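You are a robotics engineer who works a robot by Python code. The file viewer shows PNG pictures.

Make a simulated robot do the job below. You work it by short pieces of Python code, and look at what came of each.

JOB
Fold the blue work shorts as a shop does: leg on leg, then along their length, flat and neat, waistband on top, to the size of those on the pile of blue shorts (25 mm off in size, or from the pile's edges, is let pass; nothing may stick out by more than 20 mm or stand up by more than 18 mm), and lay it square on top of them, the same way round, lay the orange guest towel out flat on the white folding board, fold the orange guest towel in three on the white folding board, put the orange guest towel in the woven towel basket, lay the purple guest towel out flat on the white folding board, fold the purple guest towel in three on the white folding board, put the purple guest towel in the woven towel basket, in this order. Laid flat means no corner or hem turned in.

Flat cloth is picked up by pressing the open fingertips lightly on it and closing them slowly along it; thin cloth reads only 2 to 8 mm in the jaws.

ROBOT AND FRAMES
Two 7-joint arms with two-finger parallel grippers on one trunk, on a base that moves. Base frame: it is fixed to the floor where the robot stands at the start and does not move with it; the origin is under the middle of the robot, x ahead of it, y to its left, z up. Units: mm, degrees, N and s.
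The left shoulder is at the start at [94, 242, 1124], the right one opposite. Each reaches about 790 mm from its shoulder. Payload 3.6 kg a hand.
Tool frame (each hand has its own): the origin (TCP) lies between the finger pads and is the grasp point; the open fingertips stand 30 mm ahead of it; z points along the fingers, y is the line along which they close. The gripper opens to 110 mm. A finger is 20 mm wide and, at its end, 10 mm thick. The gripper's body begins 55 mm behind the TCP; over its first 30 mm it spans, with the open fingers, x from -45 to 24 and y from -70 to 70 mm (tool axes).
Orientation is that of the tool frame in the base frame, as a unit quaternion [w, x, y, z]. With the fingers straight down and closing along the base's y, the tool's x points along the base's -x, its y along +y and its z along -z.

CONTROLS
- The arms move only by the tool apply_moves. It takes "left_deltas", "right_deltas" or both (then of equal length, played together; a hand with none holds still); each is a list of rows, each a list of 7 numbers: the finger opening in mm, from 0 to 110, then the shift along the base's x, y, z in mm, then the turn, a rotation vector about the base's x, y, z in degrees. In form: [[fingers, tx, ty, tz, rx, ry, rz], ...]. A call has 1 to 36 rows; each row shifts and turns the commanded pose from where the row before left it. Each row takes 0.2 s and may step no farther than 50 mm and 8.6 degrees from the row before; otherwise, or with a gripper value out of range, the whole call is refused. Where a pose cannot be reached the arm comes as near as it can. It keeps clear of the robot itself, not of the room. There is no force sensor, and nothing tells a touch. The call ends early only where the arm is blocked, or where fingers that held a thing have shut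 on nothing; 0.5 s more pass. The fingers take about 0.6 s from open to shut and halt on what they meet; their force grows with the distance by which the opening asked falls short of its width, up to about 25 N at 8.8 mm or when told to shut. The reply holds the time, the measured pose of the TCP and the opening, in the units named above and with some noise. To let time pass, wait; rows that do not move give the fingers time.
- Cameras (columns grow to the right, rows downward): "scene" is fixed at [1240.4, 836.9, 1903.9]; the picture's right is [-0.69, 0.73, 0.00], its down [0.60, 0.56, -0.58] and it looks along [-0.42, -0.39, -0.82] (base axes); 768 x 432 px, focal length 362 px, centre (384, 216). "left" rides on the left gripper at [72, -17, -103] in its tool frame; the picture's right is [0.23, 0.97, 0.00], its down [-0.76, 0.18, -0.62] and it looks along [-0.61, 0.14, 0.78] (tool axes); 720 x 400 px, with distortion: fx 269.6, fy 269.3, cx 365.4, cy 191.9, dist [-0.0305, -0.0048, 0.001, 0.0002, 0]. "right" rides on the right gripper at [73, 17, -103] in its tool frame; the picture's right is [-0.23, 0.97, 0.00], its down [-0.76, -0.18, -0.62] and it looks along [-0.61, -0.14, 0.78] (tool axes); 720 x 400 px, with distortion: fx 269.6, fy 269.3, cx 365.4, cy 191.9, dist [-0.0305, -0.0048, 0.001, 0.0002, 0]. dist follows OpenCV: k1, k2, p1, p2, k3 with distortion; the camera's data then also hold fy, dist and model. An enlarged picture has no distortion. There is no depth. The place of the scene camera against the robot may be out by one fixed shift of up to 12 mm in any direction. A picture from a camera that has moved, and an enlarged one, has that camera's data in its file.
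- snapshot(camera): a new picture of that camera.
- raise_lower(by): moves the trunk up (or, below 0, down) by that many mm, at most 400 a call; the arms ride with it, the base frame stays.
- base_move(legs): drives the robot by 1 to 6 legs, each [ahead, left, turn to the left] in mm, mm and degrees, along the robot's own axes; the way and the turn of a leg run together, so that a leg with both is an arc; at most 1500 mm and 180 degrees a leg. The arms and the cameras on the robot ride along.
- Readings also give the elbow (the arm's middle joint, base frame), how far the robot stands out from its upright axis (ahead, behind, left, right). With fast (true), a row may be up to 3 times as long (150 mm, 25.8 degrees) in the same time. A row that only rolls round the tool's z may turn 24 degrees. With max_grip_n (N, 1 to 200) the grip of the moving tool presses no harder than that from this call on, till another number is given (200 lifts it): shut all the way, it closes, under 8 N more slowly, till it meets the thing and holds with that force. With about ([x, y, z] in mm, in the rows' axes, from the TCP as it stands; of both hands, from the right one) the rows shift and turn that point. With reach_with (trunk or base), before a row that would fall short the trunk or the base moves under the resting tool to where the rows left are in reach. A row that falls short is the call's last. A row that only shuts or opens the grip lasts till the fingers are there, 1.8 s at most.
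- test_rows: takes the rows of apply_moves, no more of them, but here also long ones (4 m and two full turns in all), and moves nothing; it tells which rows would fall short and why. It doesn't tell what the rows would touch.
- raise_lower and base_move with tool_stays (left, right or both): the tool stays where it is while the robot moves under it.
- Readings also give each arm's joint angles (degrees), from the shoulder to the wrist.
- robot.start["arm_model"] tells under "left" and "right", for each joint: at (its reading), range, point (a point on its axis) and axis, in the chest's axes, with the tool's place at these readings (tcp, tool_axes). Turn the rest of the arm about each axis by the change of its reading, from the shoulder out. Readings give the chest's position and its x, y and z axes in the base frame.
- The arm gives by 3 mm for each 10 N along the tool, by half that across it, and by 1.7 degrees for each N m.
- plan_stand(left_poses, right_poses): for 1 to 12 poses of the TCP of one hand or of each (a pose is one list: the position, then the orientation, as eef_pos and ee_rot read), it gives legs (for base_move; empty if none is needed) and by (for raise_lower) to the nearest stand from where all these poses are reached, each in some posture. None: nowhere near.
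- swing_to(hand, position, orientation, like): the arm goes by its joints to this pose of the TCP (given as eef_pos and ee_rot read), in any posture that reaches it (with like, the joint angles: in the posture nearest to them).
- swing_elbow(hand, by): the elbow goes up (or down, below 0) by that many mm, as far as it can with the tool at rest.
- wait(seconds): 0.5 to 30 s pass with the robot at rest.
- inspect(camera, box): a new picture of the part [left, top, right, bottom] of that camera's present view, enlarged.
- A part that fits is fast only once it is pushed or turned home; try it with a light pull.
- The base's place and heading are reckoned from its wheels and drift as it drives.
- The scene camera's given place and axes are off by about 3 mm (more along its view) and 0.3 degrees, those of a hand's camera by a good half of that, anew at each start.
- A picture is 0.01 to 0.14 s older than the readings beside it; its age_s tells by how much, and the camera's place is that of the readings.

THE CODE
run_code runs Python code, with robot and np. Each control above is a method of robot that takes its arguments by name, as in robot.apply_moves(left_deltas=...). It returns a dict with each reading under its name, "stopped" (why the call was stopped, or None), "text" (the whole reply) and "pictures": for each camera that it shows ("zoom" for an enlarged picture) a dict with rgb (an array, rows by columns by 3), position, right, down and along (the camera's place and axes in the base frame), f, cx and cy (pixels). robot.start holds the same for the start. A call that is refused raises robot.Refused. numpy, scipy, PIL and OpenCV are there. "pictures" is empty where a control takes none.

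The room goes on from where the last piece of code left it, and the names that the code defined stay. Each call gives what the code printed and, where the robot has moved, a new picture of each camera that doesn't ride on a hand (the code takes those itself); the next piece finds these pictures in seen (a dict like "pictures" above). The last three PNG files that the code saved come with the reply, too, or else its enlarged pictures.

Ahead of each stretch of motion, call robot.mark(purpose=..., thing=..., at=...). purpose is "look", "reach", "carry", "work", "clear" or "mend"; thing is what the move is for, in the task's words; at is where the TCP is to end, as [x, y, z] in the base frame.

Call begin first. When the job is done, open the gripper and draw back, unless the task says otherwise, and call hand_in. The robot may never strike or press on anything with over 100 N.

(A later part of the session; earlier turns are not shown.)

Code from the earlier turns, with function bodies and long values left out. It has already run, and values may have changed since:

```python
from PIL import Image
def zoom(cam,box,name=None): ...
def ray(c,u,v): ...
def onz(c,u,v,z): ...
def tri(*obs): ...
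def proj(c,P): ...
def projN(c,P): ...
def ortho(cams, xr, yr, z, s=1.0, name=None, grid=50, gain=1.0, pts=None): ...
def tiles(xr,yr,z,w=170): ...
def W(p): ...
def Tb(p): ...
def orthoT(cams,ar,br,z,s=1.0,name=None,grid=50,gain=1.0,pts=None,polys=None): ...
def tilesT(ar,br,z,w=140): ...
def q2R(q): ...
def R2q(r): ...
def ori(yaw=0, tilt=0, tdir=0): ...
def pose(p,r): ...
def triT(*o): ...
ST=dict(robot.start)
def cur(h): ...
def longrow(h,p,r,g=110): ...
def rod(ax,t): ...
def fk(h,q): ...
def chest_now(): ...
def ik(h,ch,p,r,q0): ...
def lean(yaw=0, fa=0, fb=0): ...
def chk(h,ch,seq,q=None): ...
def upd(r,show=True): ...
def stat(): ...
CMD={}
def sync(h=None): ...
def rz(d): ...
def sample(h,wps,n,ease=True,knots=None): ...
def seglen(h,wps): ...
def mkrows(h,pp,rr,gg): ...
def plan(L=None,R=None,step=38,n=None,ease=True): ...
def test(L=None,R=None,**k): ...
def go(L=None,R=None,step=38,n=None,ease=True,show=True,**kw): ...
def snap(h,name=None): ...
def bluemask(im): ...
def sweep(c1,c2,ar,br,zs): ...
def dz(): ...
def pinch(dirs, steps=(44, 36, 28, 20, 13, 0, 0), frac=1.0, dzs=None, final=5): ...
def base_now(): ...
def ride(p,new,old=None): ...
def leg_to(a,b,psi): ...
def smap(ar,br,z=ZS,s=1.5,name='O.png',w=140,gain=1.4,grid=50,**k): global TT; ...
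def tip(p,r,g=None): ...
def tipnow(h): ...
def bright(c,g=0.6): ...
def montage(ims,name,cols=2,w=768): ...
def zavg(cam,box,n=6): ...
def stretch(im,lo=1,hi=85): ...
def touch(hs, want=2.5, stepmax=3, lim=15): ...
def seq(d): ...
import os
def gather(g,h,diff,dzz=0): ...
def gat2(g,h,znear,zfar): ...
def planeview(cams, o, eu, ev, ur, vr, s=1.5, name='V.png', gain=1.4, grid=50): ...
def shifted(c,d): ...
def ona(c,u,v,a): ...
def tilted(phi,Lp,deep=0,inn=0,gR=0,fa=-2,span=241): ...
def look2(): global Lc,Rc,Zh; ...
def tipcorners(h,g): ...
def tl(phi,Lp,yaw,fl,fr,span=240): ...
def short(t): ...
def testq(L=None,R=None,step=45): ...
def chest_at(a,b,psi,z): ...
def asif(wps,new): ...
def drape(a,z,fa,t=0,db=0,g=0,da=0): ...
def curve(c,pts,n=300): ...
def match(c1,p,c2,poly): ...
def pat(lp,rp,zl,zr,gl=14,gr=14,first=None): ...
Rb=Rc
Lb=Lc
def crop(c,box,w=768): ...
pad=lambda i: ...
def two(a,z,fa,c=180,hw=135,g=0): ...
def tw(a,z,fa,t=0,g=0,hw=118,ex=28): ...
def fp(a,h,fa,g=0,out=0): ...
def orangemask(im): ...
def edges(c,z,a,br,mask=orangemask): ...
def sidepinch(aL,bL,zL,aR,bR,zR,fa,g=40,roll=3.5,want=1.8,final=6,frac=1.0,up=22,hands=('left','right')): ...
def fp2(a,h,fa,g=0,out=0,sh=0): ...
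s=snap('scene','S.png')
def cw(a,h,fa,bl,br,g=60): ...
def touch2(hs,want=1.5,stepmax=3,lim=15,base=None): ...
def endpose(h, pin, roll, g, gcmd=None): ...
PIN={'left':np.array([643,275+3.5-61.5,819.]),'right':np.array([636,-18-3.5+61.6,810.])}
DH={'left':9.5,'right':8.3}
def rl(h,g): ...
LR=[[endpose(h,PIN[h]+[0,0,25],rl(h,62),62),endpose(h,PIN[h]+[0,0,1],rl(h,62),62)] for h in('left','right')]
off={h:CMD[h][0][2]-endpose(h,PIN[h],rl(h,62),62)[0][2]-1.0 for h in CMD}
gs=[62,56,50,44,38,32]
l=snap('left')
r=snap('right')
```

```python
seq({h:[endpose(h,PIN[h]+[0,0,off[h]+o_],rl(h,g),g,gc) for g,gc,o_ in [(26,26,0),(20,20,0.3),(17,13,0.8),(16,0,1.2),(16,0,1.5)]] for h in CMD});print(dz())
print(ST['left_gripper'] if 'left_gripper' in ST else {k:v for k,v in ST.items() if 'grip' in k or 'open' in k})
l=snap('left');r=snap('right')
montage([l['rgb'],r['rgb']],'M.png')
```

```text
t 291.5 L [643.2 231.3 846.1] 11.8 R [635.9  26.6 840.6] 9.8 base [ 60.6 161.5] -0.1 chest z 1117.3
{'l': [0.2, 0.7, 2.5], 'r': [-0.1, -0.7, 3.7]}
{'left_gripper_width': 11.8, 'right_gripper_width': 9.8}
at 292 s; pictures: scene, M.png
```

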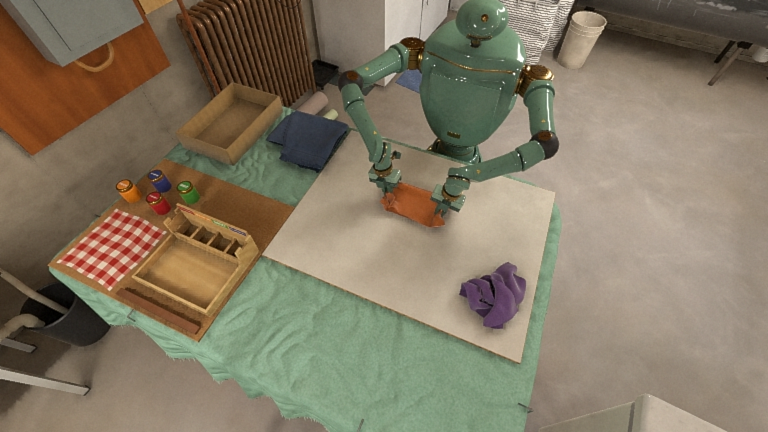

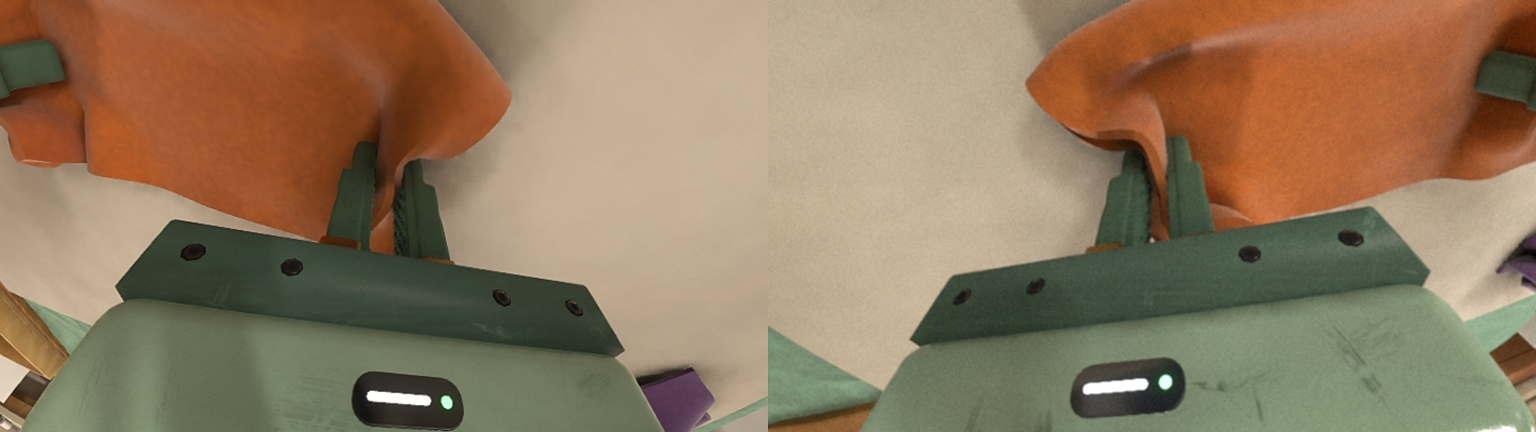

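```python
def pair(ca,cb,z,yaw,sep,roll=11,g=0,dzl=4):
    Z=rz(yaw);e=Z.apply([0,1,0])
    return (tip(np.array([ca,cb,z+dzl])+e*sep/2,Z*lean(0,0,-roll),g),tip(np.array([ca,cb,z-dzl])-e*sep/2,Z*lean(0,0,roll),g))
print(ST.keys())
print({k:v for k,v in ST.items() if 'out' in k or 'stand' in k})
for st in [(60,-540,-30),(60,-540,-40),(60,-560,-45),(60,-500,-50)]:
    new=(*st,1117)
    ws=[pair(554,-759,990,-90,180),pair(554,-759,815,-90,190,roll=0),pair(554,-759,805,-90,250,roll=0,g=40)]
    pre=[pair(620,129,980,0,180)]
    mid=asif(list(ws[0]),new)
    L=[pre[0][0]]+asif([w[0] for w in ws],new);R=[pre[0][1]]+asif([w[1] for w in ws],new)
    print(st,[x[0].round() for x in mid]);test(L,R,step=45)
```

```text
dict_keys(['stopped', 'text', 'clock', 'left_eef_pos', 'left_ee_rot', 'left_gripper_width', 'left_joint angles', 'left_elbow', 'right_eef_pos', 'right_ee_rot', 'right_gripper_width', 'right_joint angles', 'right_elbow', 'trunk travel left (down, up)', 'robot x, y, heading', 'stands out', 'chest position', 'chest axes', 'pictures', 'arm_model', 'left hand out of reach, approached as far as the arm can', "left joints allow a turn about the tool's z of", "right joints allow a turn about the tool's z of"])
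{'stands out': [640.0, 290.0, 400.0, 440.0], 'left hand out of reach, approached as far as the arm can': 'row 1', "left joints allow a turn about the tool's z of": [260.0, -120.0], "right joints allow a turn about the tool's z of": [350.0, -20.0]}
(60, -540, -30) [array([ 686.,  267., 1024.]), array([ 520.,  171., 1016.])]
20 rows: every row is in reach
(60, -540, -40) [array([ 658.,  373., 1024.]), array([ 512.,  250., 1016.])]
21 rows: every row is in reach
(60, -560, -45) [array([ 623.,  438., 1024.]), array([ 488.,  303., 1016.])]
25 rows: every row is in reach
(60, -500, -50) [array([ 643.,  447., 1024.]), array([ 520.,  301., 1016.])]
25 rows: every row is in reach
at 292 s; pictures: scene
```

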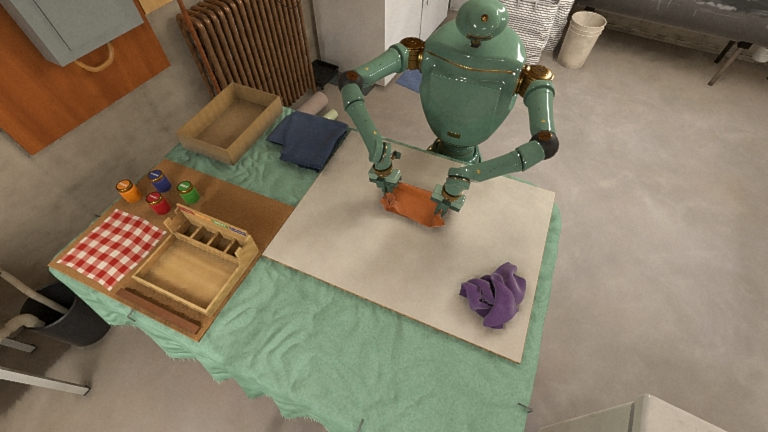

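```python
def legs_to(ps):
    x,y,hd=ST['robot x, y, heading'];out=[]
    for a,b,psi in ps:
        q=W([a,b,0])[:2];d=q-[x,y];dp=psi+19.4-hd;t=np.radians(hd+dp/2)
        k=1 if abs(dp)<1e-3 else np.radians(dp)/2/np.sin(np.radians(dp)/2)
        out.append([float(k*(d[0]*np.cos(t)+d[1]*np.sin(t))),float(k*(-d[0]*np.sin(t)+d[1]*np.cos(t))),float(dp)])
        x,y=q;hd+=dp
    return out
NEW=(55,-515,-35,1117)
tgt=asif(list(pair(554,-759,985,-90,182)),NEW);print([t[0].round() for t in tgt])
robot.mark(purpose='carry',thing='orange guest towel',at=W([554,-759,840]).tolist())
w=[pair(639.5,129,835,2,189),pair(636,131,890,0,182)]
if test([x[0] for x in w],[x[1] for x in w],step=22):
    go([x[0] for x in w],[x[1] for x in w],step=22);print(dz())
l=snap('left');r=snap('right')
montage([l['rgb'],r['rgb']],'M.png')
z=zoom('scene',(360,150,480,235),'Z.png')
```

```text
[array([ 694.,  304., 1019.]), array([ 535.,  193., 1011.])]
4 rows: every row is in reach
t 292.9 L [636.2 227.9 924.9] 11.2 R [635.8  34.4 916. ] 7.8 base [ 60.6 161.5] -0.1 chest z 1117.0
{'l': [0.2, 0.2, 1.5], 'r': [-0.2, 0.1, 0.6]}
at 293 s; pictures: scene, M.png, Z.png
```

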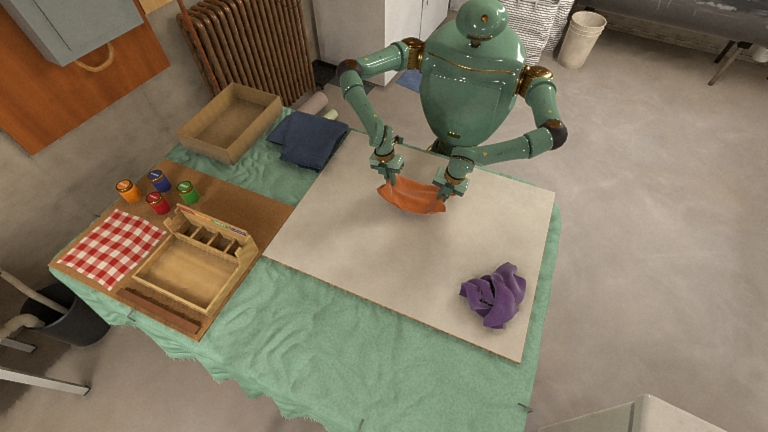

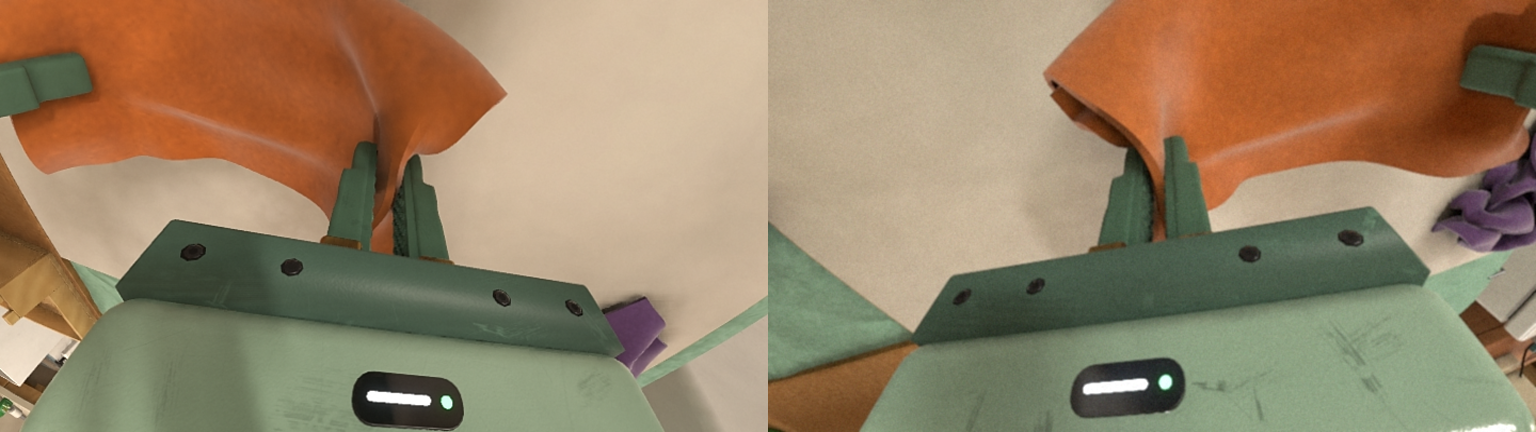

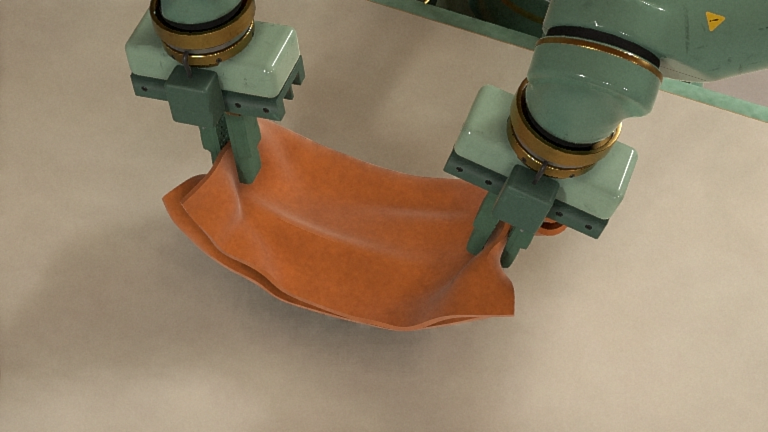

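```python
c=(np.array(tgt[0][0])+np.array(tgt[1][0]))/2
w=[pair(630,165,935,-16,182),pair(622,210,970,-37,182),pair(c[0],c[1],985,-55,182)]
if test([x[0] for x in w],[x[1] for x in w],step=30):
    go([x[0] for x in w],[x[1] for x in w],step=30);print(dz())
    if min(ST['left_gripper_width'],ST['right_gripper_width'])>4:
        lg=legs_to([(46,-177,-17.5),NEW[:3]]);print(lg)
        r_=robot.base_move(legs=lg);upd(r_);print(r_['stopped']);sync()
l=snap('left');r=snap('right')
montage([l['rgb'],r['rgb']],'M.png')
z=zoom('scene',(150,30,350,175),'Z.png')
```

```text
11 rows: every row is in reach
t 296.0 L [ 694.1  303.8 1019.3] 10.4 R [ 535.5  192.6 1011.2] 7.8 base [ 60.6 161.5] -0.1 chest z 1116.0
{'l': [0.5, 0.0, 0.9], 'r': [0.3, -0.2, 0.8]}
[[37.509088795553424, -338.0892883196052, -17.400000000000002], [158.17956650437313, -300.32841800805295, -17.5]]
t 301.1 L [ 654.7 -761.9 1019.3] 10.1 R [ 461.2 -762.9 1010.7] 7.8 base [  56.  -516.3] -34.9 chest z 1116.3
None
at 302 s; pictures: scene, M.png, Z.png
```

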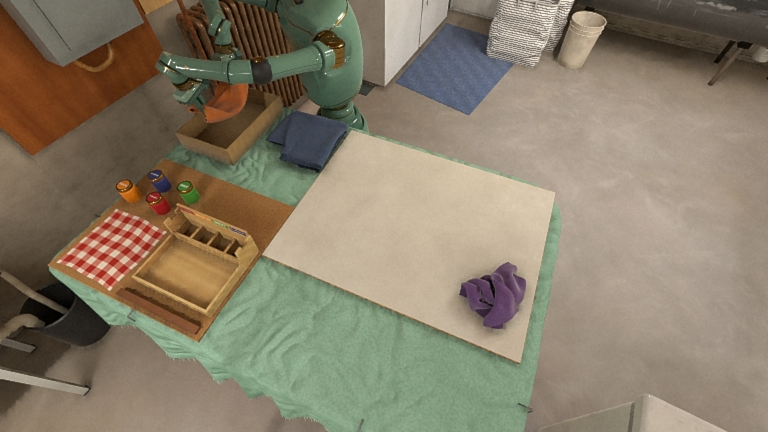

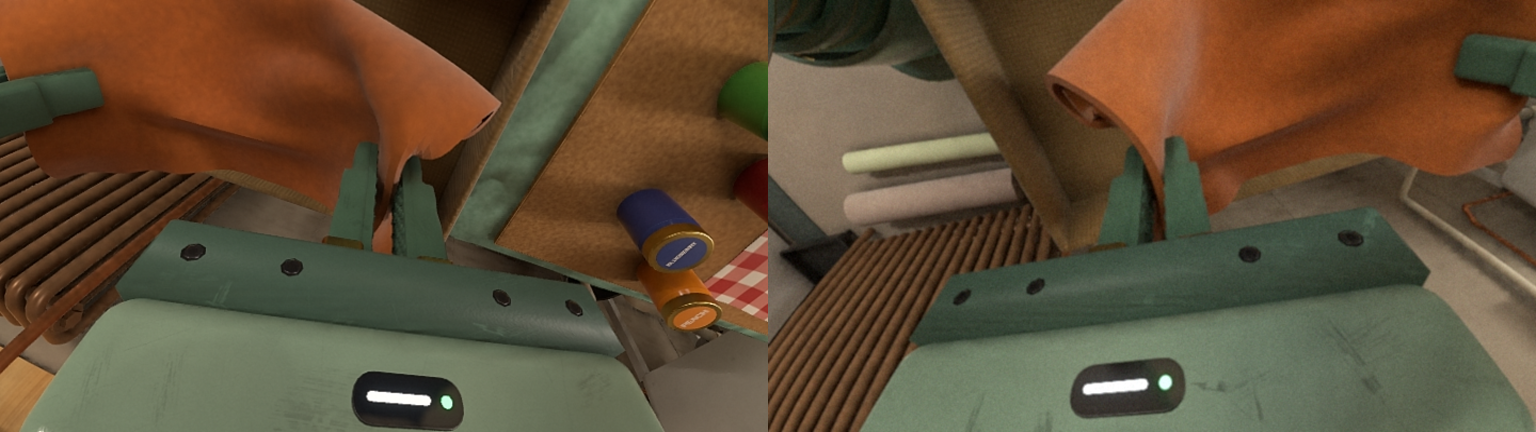

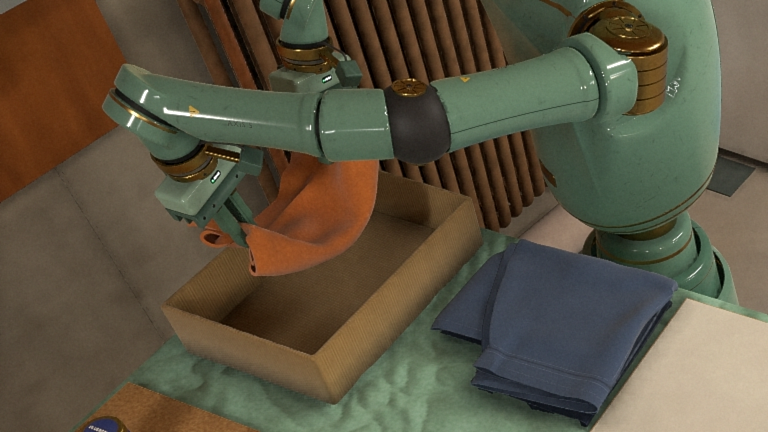

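```python
orthoT([l],(300,850),(-960,-560),876,1.6,'OL.png',grid=50,gain=2.0)
orthoT([r],(300,850),(-960,-560),870,1.6,'OR.png',grid=50,gain=2.0)
a_=np.array(Image.open('OL.png'));b_=np.array(Image.open('OR.png'));Image.fromarray(np.hstack([a_,b_])).save('M.png')
print(Tb(l['position']),Tb(r['position']),Tb(ST['left_elbow']),Tb(ST['right_elbow']))
```

```text
[ 657.3 -686.9 1122.7] [ 457.7 -688.6 1115.5] [ 553.  -507.3 1164.9] [ 216.7 -959.6 1235.2]
at 302 s; pictures: OL.png, OR.png, M.png
```

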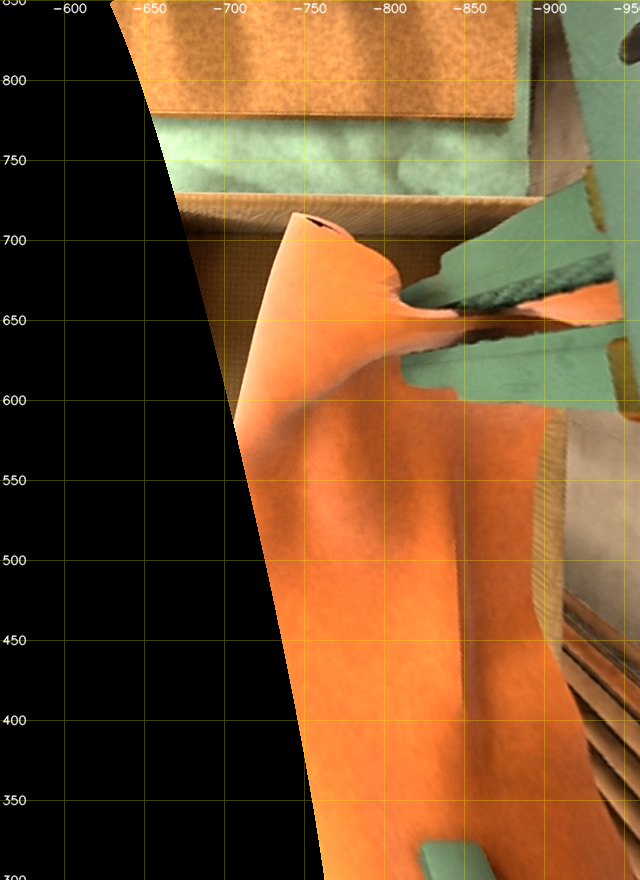

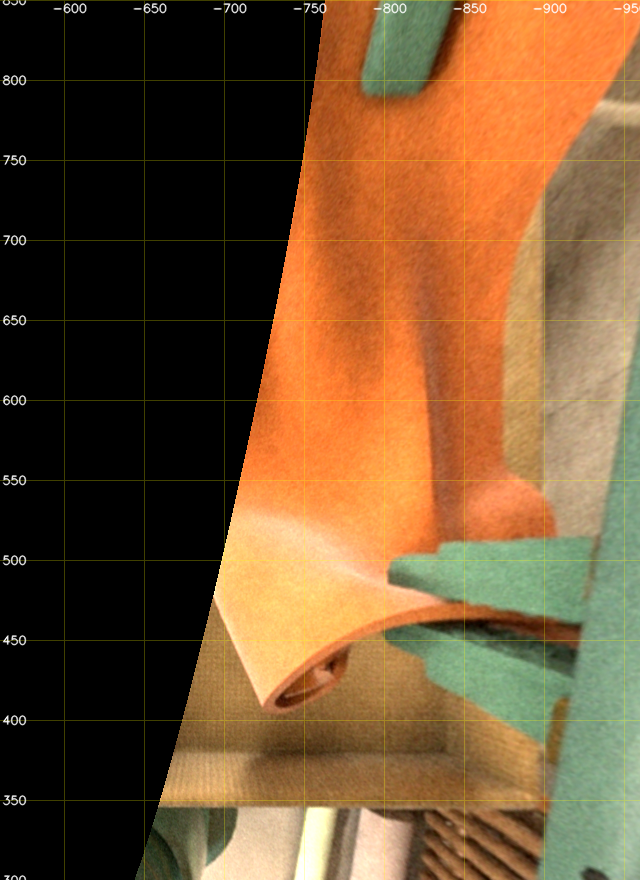

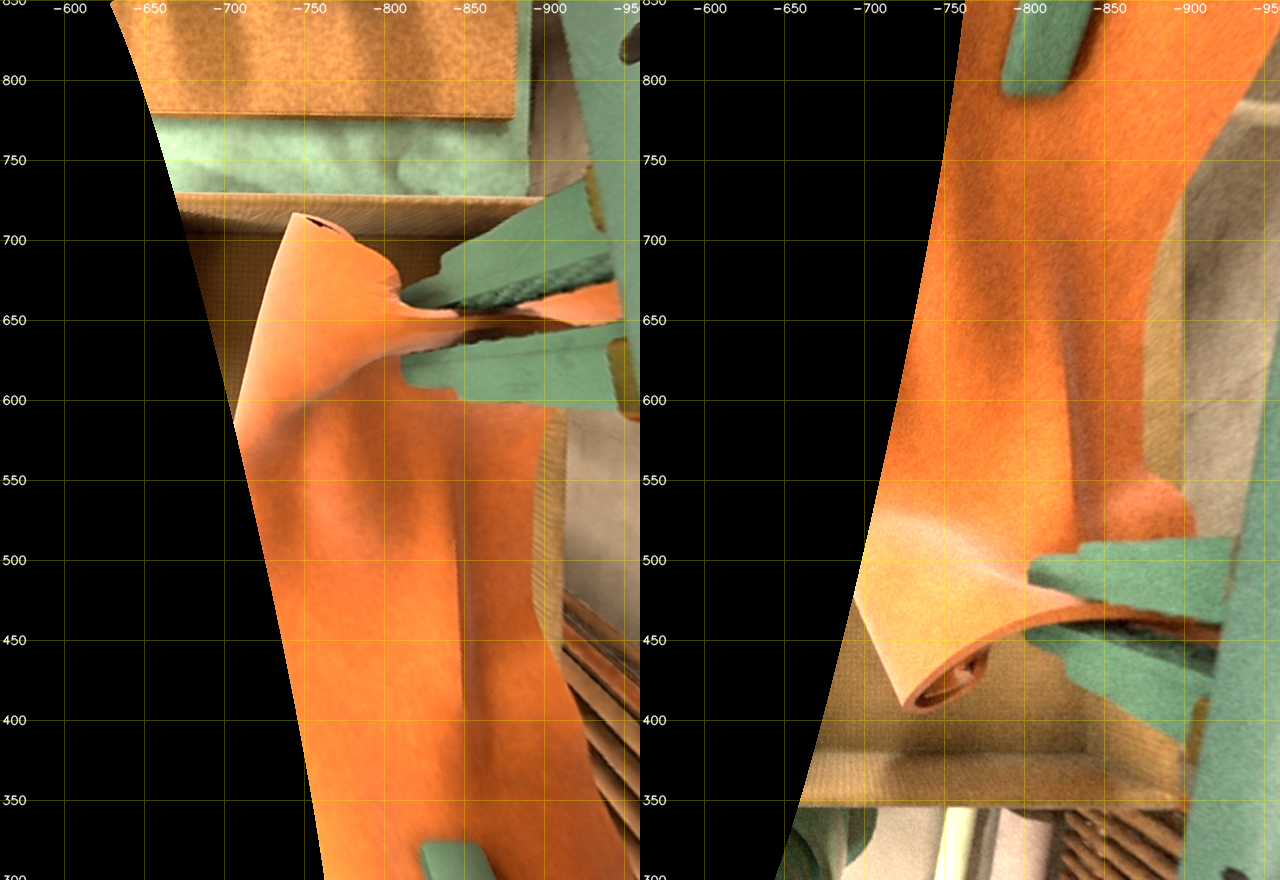

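```python
robot.mark(purpose='carry',thing='orange guest towel',at=W([631,-774,849]).tolist())
w=[pair(540,-767,920,-92.5,183,roll=10),pair(536,-768,855,-93,188,roll=6),pair(536,-768,822,-93,191,roll=4)]
if test([x[0] for x in w],[x[1] for x in w],step=26):
    go([x[0] for x in w],[x[1] for x in w],step=26);print(dz())
l=snap('left');r=snap('right')
montage([bright(l['rgb']) if False else l['rgb'],r['rgb']],'M.png')
z=zoom('scene',(150,50,330,175),'Z.png')
```

```text
7 rows: every row is in reach
t 304.1 L [ 633.7 -772.5  856.3] 10.1 R [ 438.2 -760.6  848.8] 7.8 base [  56.1 -515.8] -34.9 chest z 1116.2
{'l': [0.2, 0.6, 0.4], 'r': [-0.3, 2.2, 0.9]}
at 304 s; pictures: scene, M.png, Z.png
```

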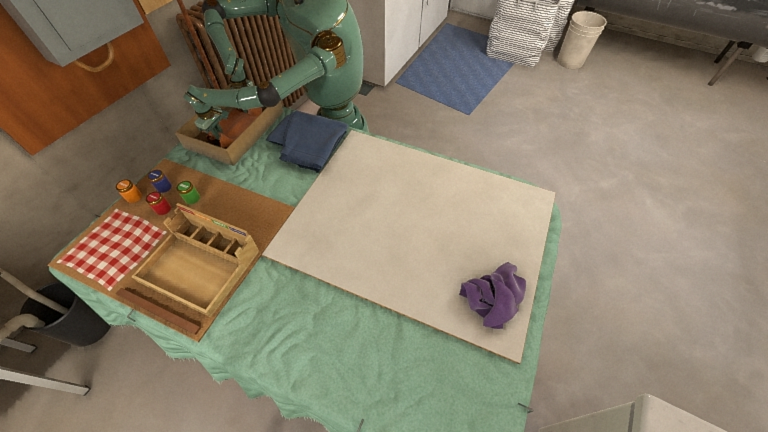

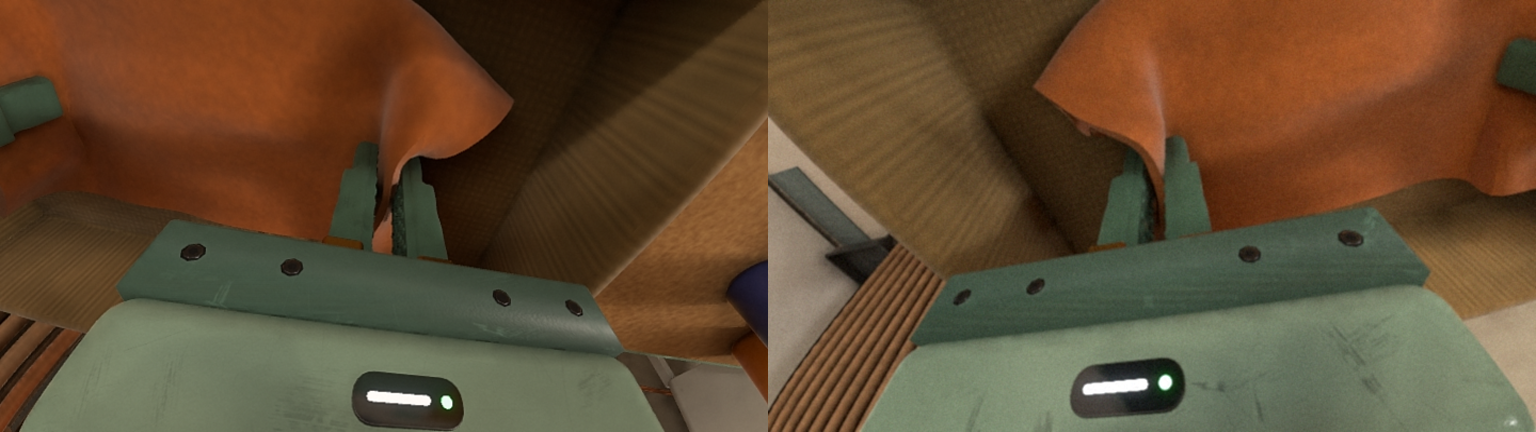

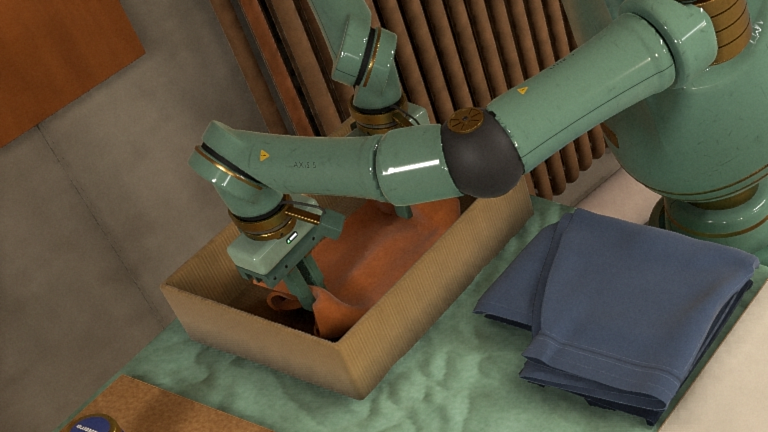

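```python
print(Tb(ST['left_elbow']),Tb(ST['right_elbow']),ST['right_joint angles'],ST['left_joint angles'])
print([j['range'] for j in ST['arm_model']['right']['joints']] if 'joints' in ST['arm_model']['right'] else ST['arm_model']['right'])
z=zoom('scene',(120,0,380,150),'Z.png')
orthoT([l],(300,850),(-960,-560),808,1.6,'OL.png',grid=50,gain=2.0)
orthoT([r],(300,850),(-960,-560),800,1.6,'OR.png',grid=50,gain=2.0)
a_=np.array(Image.open('OL.png'));b_=np.array(Image.open('OR.png'));Image.fromarray(np.hstack([a_,b_])).save('M.png');os.remove('OL.png');os.remove('OR.png')
print(Tb(l['position']),Tb(r['position']))
```

```text
[ 560.5 -497.4 1076. ] [ 244.9 -960.8 1144.9] [110.7, 7.7, -112.4, 99.7, -111.1, 77.5, -52.7] [95.8, 16.7, -90.5, 59.9, 121.7, -103.1, 17.2]
{'at': [130.35, 7.08, -93.56, 96.14, -95.45, 105.83, -126.04], 'range': [[-66.0, 170.0], [-23.0, 147.0], [-147.0, 147.0], [2.0, 144.0], [-164.0, 164.0], [-164.0, 164.0], [-172.0, 172.0]], 'point': [[19.4, -173.9, 0.1], [19.4, -241.9, 0.1], [90.1, -253.5, 60.3], [259.1, -251.5, 201.7], [286.3, -160.0, 217.1], [296.5, 35.4, 209.9], [307.9, 35.4, 156.1]], 'axis': [[0.0, -1.0, -0.0002], [0.6479, 0.0002, -0.7617], [0.7559, -0.1233, 0.6429], [-0.6408, 0.0614, 0.7652], [0.0522, 0.998, -0.0364], [-0.5815, 0.5084, -0.6351], [0.2077, -0.0008, -0.9782]], 'slides': [False, False, False, False, False, False, False], 'tcp': [336.0, 35.3, 24.1], 'tool_axes': [[-0.9782, -0.001, -0.2077], [-0.0008, 1.0, -0.001], [0.2077, -0.0008, -0.9782]]}
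[ 627.8 -699.1  959. ] [ 451.1 -688.4  952.7]
at 304 s; pictures: Z.png, M.png
```

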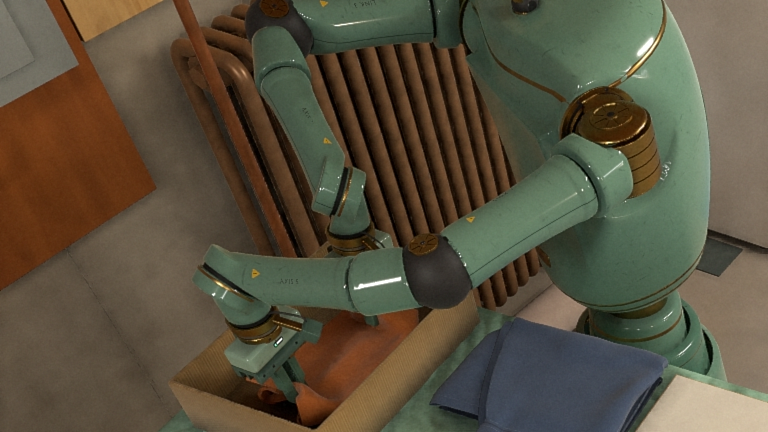

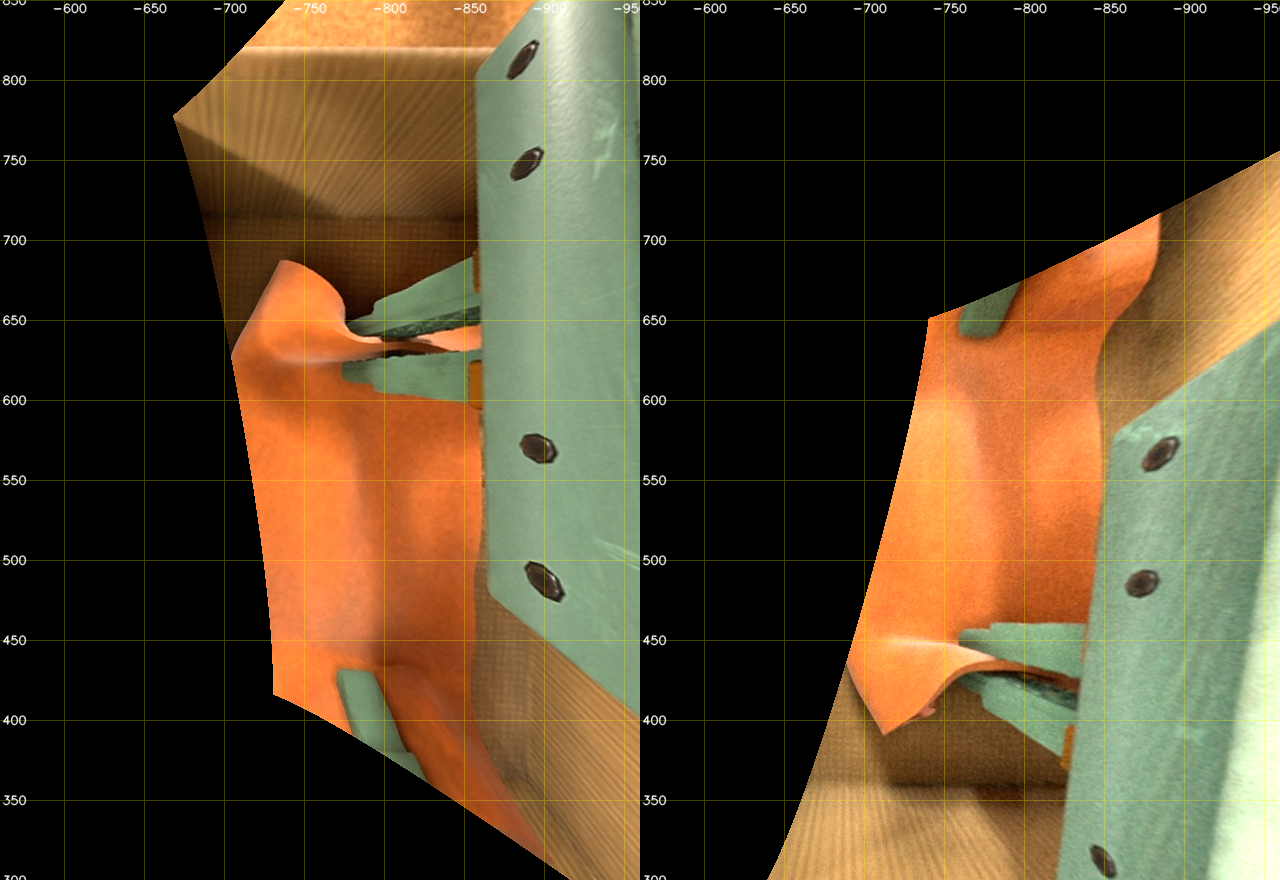

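```python
w=pair(537,-768,815,-93,192,roll=3)
go([w[0]],[w[1]],n=2);print(dz())
robot.mark(purpose='clear',thing='orange guest towel',at=W([650,-774,950]).tolist())
ws=[pair(537,-768,815,-93,192+(g-10),roll=2,g=g) for g in (18,28,40,52)]
seq({'left':[x[0] for x in ws],'right':[x[1] for x in ws]});print(dz())
l=snap('left');r=snap('right')
montage([l['rgb'],r['rgb']],'M.png')
z=zoom('scene',(165,70,305,170),'Z.png')
```

```text
t 305.0 L [ 635.  -772.3  851. ] 10.1 R [ 439.  -760.7  844.9] 7.8 base [  56.  -515.9] -34.9 chest z 1116.4
{'l': [0.6, 0.8, 2.0], 'r': [-0.6, 2.2, 3.9]}
t 306.5 L [ 655.6 -773.4  849.4] 52.4 R [ 418.8 -759.8  841.7] 52.1 base [  56.1 -515.8] -34.9 chest z 1116.2
{'l': [0.8, 0.8, 0.4], 'r': [-0.3, 2.1, 0.7]}
at 307 s; pictures: scene, M.png, Z.png
```

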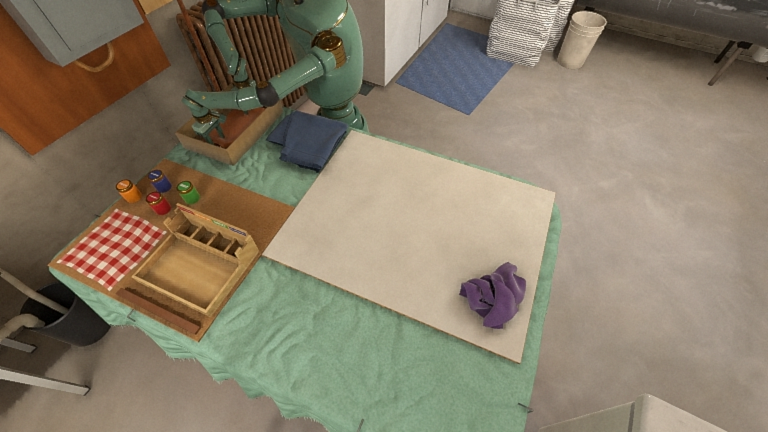

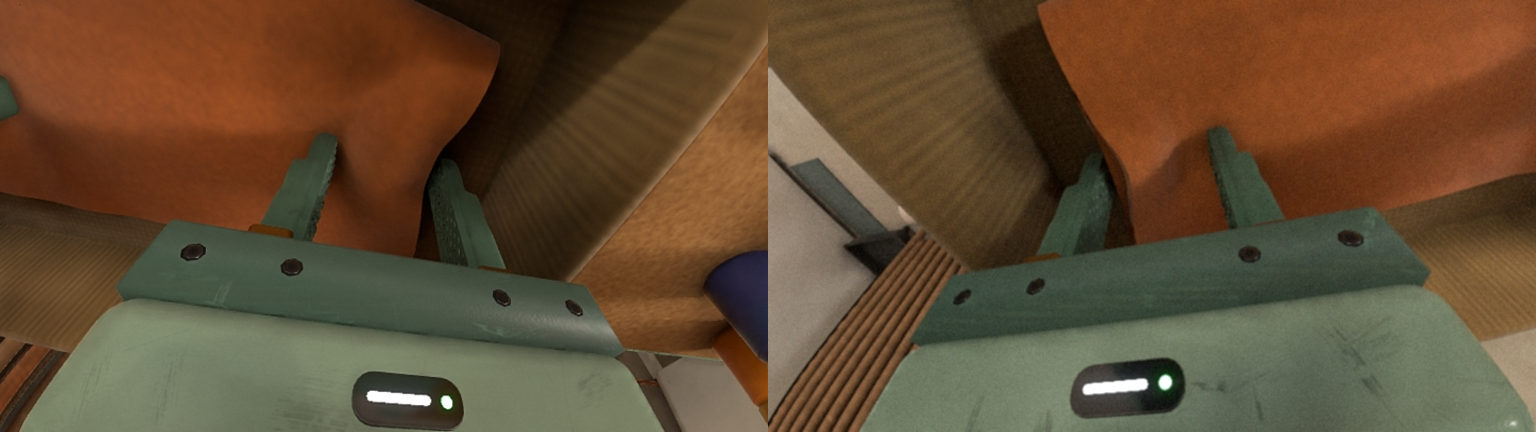

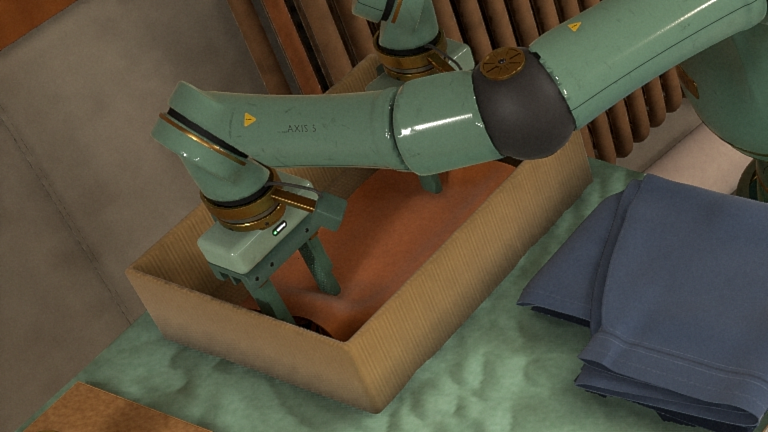

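```python
w=[pair(537,-768,818,-93,248,roll=1,g=52),pair(537,-768,850,-93,252,roll=0,g=52),pair(537,-765,935,-92,250,roll=0,g=52)]
if test([x[0] for x in w],[x[1] for x in w],step=30):
    go([x[0] for x in w],[x[1] for x in w],step=30);print(dz())
l=snap('left');r=snap('right')
montage([bright(l['rgb']) if False else np.clip(l['rgb']*1.6,0,255).astype('uint8'),np.clip(r['rgb']*1.6,0,255).astype('uint8')],'M.png')
z=zoom('scene',(165,70,305,170),'Z.png')
orthoT([l],(300,800),(-960,-600),820,1.7,'OL.png',grid=50,gain=2.0)
orthoT([r],(300,800),(-960,-600),813,1.7,'OR.png',grid=50,gain=2.0)
a_=np.array(Image.open('OL.png'));b_=np.array(Image.open('OR.png'));Image.fromarray(np.hstack([a_,b_])).save('O.png');os.remove('OL.png');os.remove('OR.png')
```

```text
5 rows: every row is in reach
t 308.0 L [ 662.7 -768.6  968.8] 52.1 R [ 411.7 -758.5  961.6] 52.1 base [  56.1 -515.8] -34.9 chest z 1115.7
{'l': [0.8, 0.8, -0.2], 'r': [-0.4, 2.1, 0.6]}
at 308 s; pictures: scene, M.png, Z.png, O.png
```

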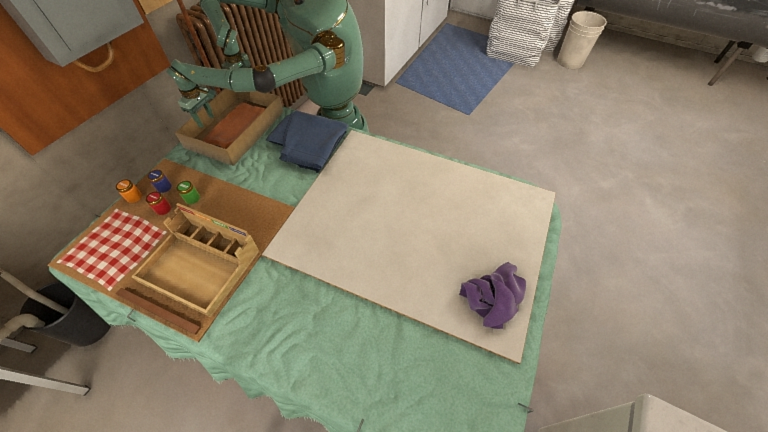

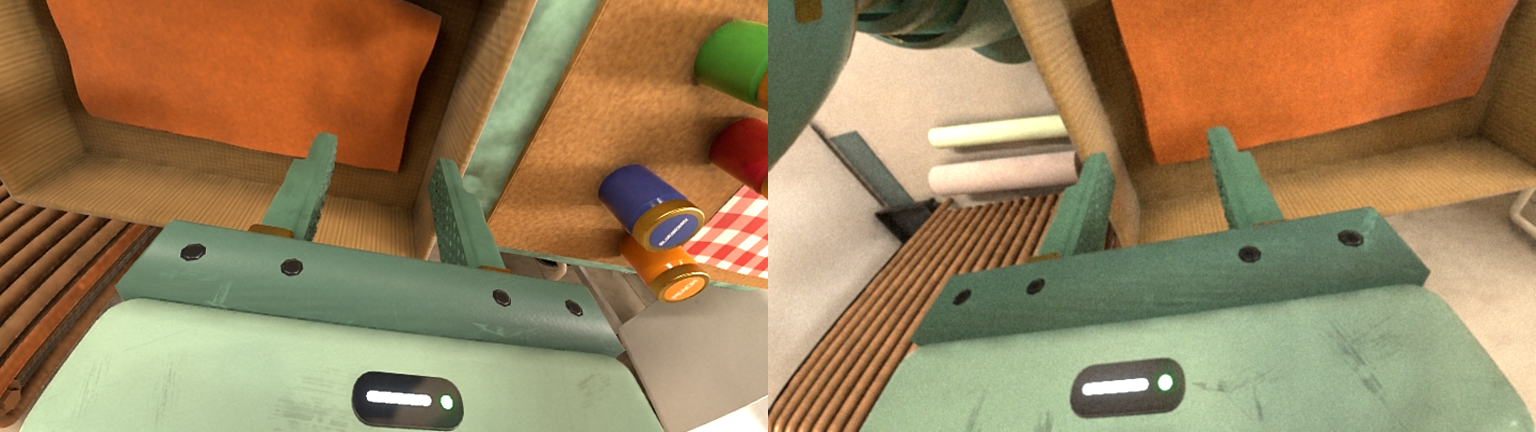

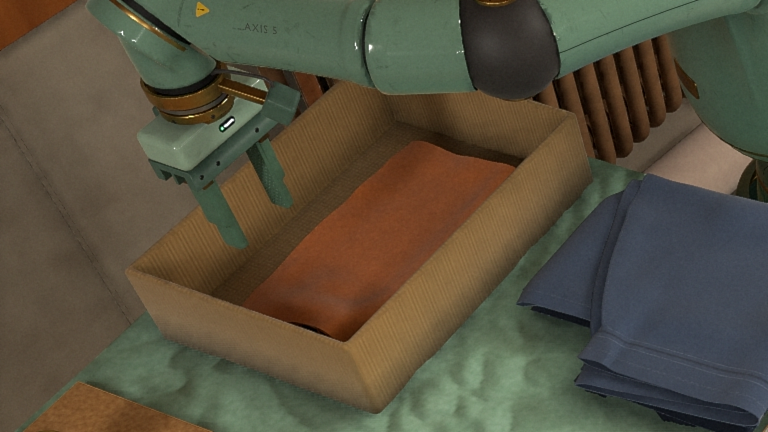

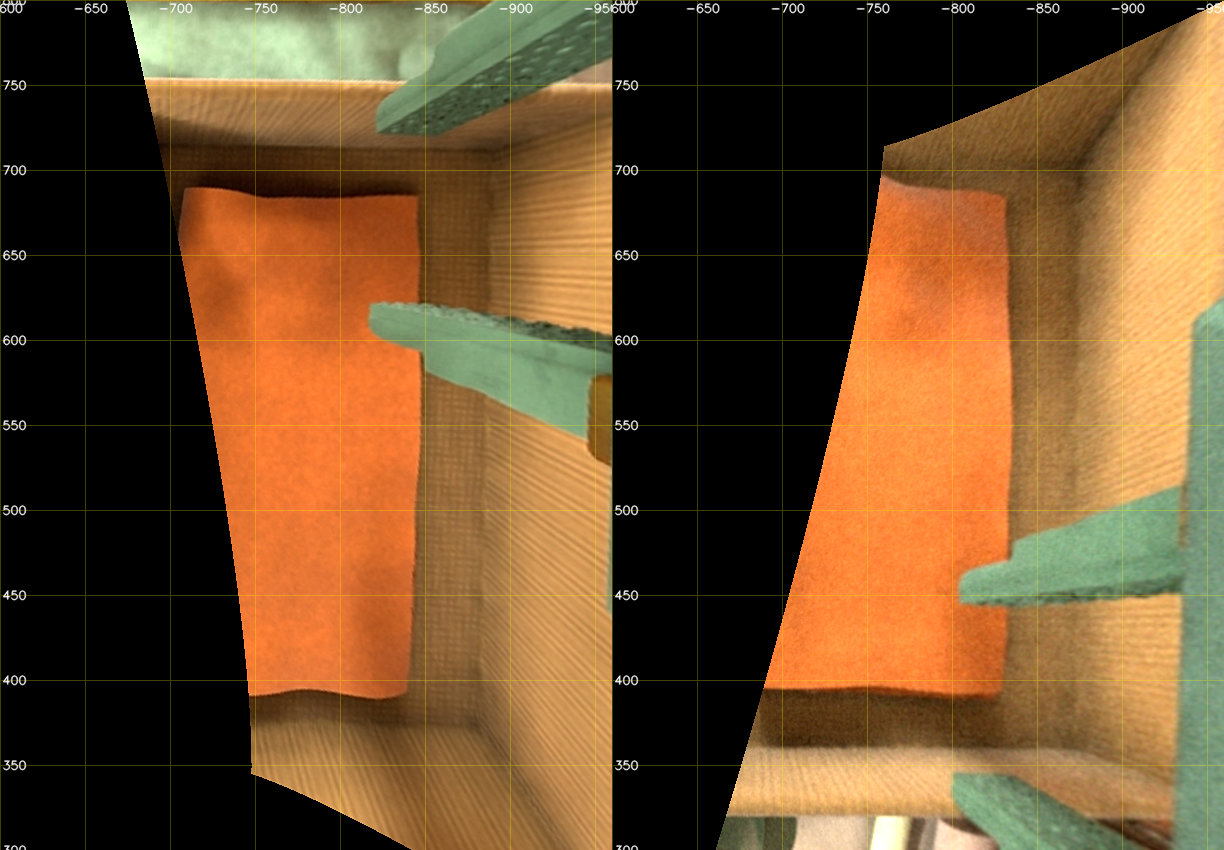

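```python
z=zoom('scene',(195,110,255,150));Image.fromarray(np.clip(z['rgb']*1.8,0,255).astype('uint8')).save('Z.png')
z2=zoom('scene',(430,255,558,335));Image.fromarray(np.clip(z2['rgb']*1.6,0,255).astype('uint8')).save('Z2.png')
smap((680,1040),(350,660),z=815,s=3,gain=1.8)
```

```text
at 308 s; pictures: Z.png, Z2.png, O.png
```

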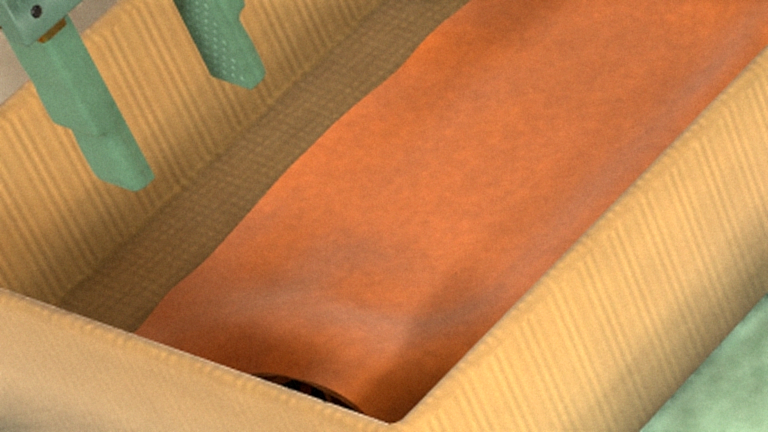

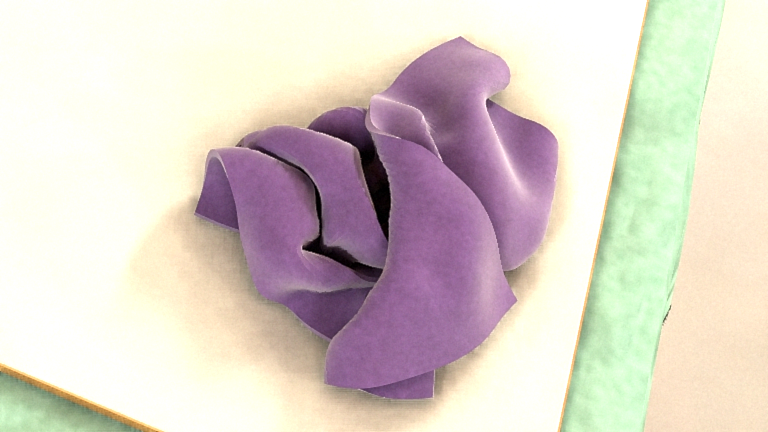

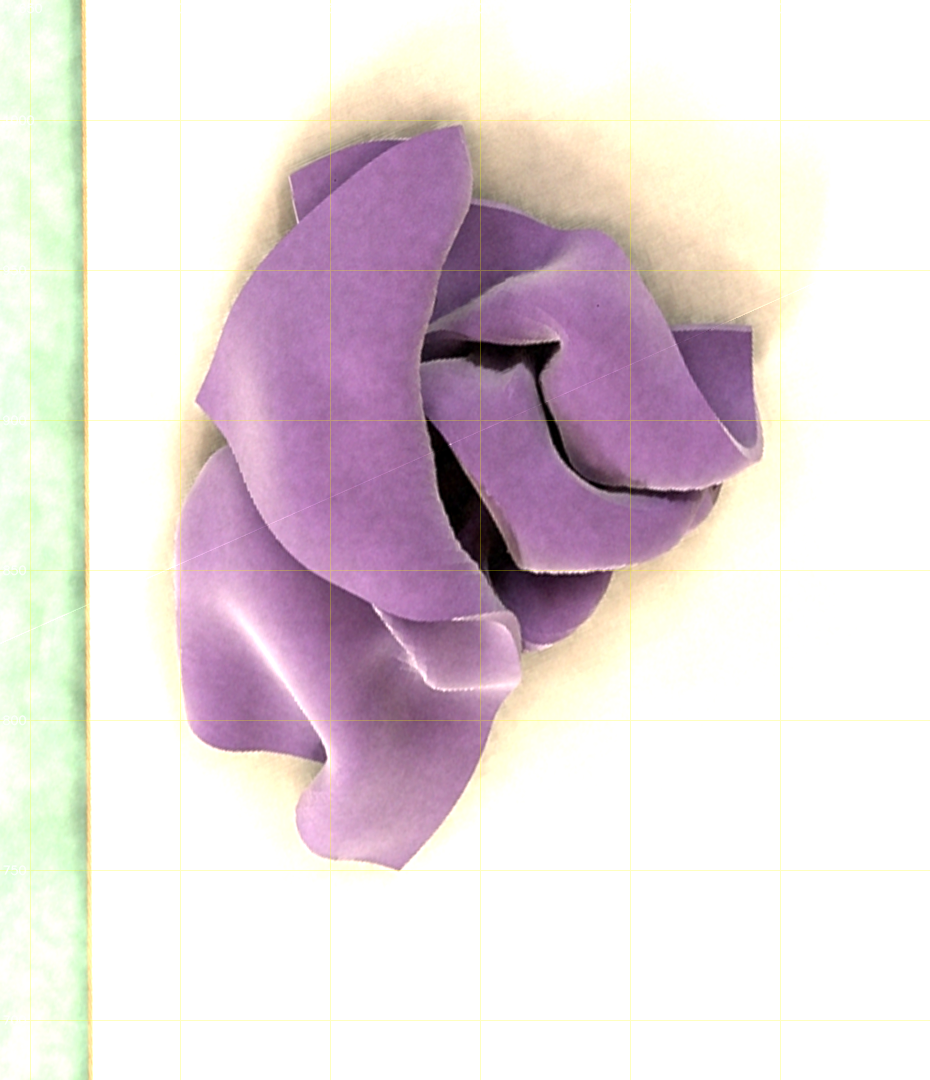

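```python
for zz in (810,820,830): print(Tb(onz(z,305,378,zz)).round())
robot.mark(purpose='work',thing='orange guest towel',at=W([668,-766,852]).tolist())
L=[tip([660,-766,870],lean(-90,0,0),16),tip([662,-766,832],lean(-90,0,0),14),tip([670,-766,822],lean(-90,0,0),14)]
if test(L,None,step=28):
    go(L,None,step=28);print(dz())
l=snap('left');Image.fromarray(np.clip(l['rgb']*1.8,0,255).astype('uint8')).save('M.png')
```

```text
[ 692. -737.  810.]
[ 699. -727.  820.]
[ 706. -717.  830.]
5 rows: every row is in reach
t 309.6 L [ 670.5 -765.6  852. ] 13.2 R [ 411.7 -758.5  961.4] 52.1 base [  56.1 -515.8] -34.9 chest z 1115.8
{'l': [0.5, 0.4, 0.0], 'r': [-0.4, 2.1, 0.4]}
at 310 s; pictures: scene, M.png
```

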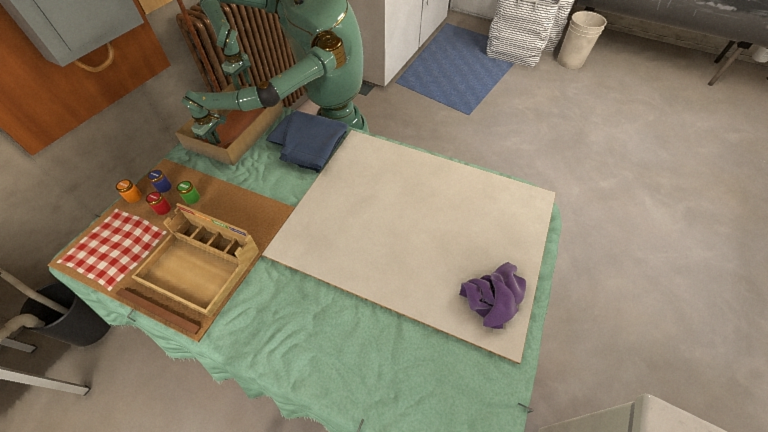

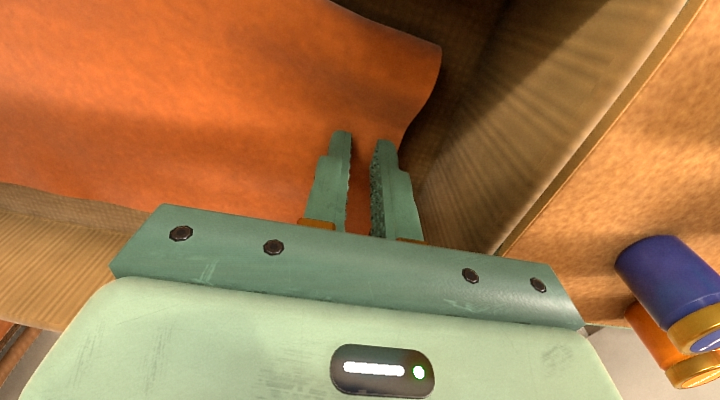

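```python
go([tip([671,-745,819],lean(-90,0,0),14)],None,n=3);print(dz())
robot.mark(purpose='clear',thing='orange guest towel',at=W([660,-755,970]).tolist())
go([tip([670,-746,850],lean(-90,0,0),20),tip([655,-752,945],lean(-88,0,0),40)],None,step=35);print(dz())
l=snap('left');r=snap('right')
montage([np.clip(l['rgb']*1.6,0,255).astype('uint8'),np.clip(r['rgb']*1.6,0,255).astype('uint8')],'M.png')
z=zoom('scene',(185,90,285,160));Image.fromarray(np.clip(z['rgb']*1.8,0,255).astype('uint8')).save('Z.png')
```

```text
t 310.6 L [ 672.  -744.7  849.7] 13.2 R [ 411.7 -758.7  961.3] 52.1 base [  56.  -515.9] -34.9 chest z 1116.1
{'l': [1.0, 0.3, 0.7], 'r': [-0.4, 1.9, 0.3]}
t 312.6 L [ 654.8 -751.6  975.4] 40.3 R [ 412.1 -758.2  961.5] 52.1 base [  56.1 -515.8] -34.9 chest z 1116.1
{'l': [-0.2, 0.4, 0.4], 'r': [0.1, 2.4, 0.5]}
at 313 s; pictures: scene, M.png, Z.png
```

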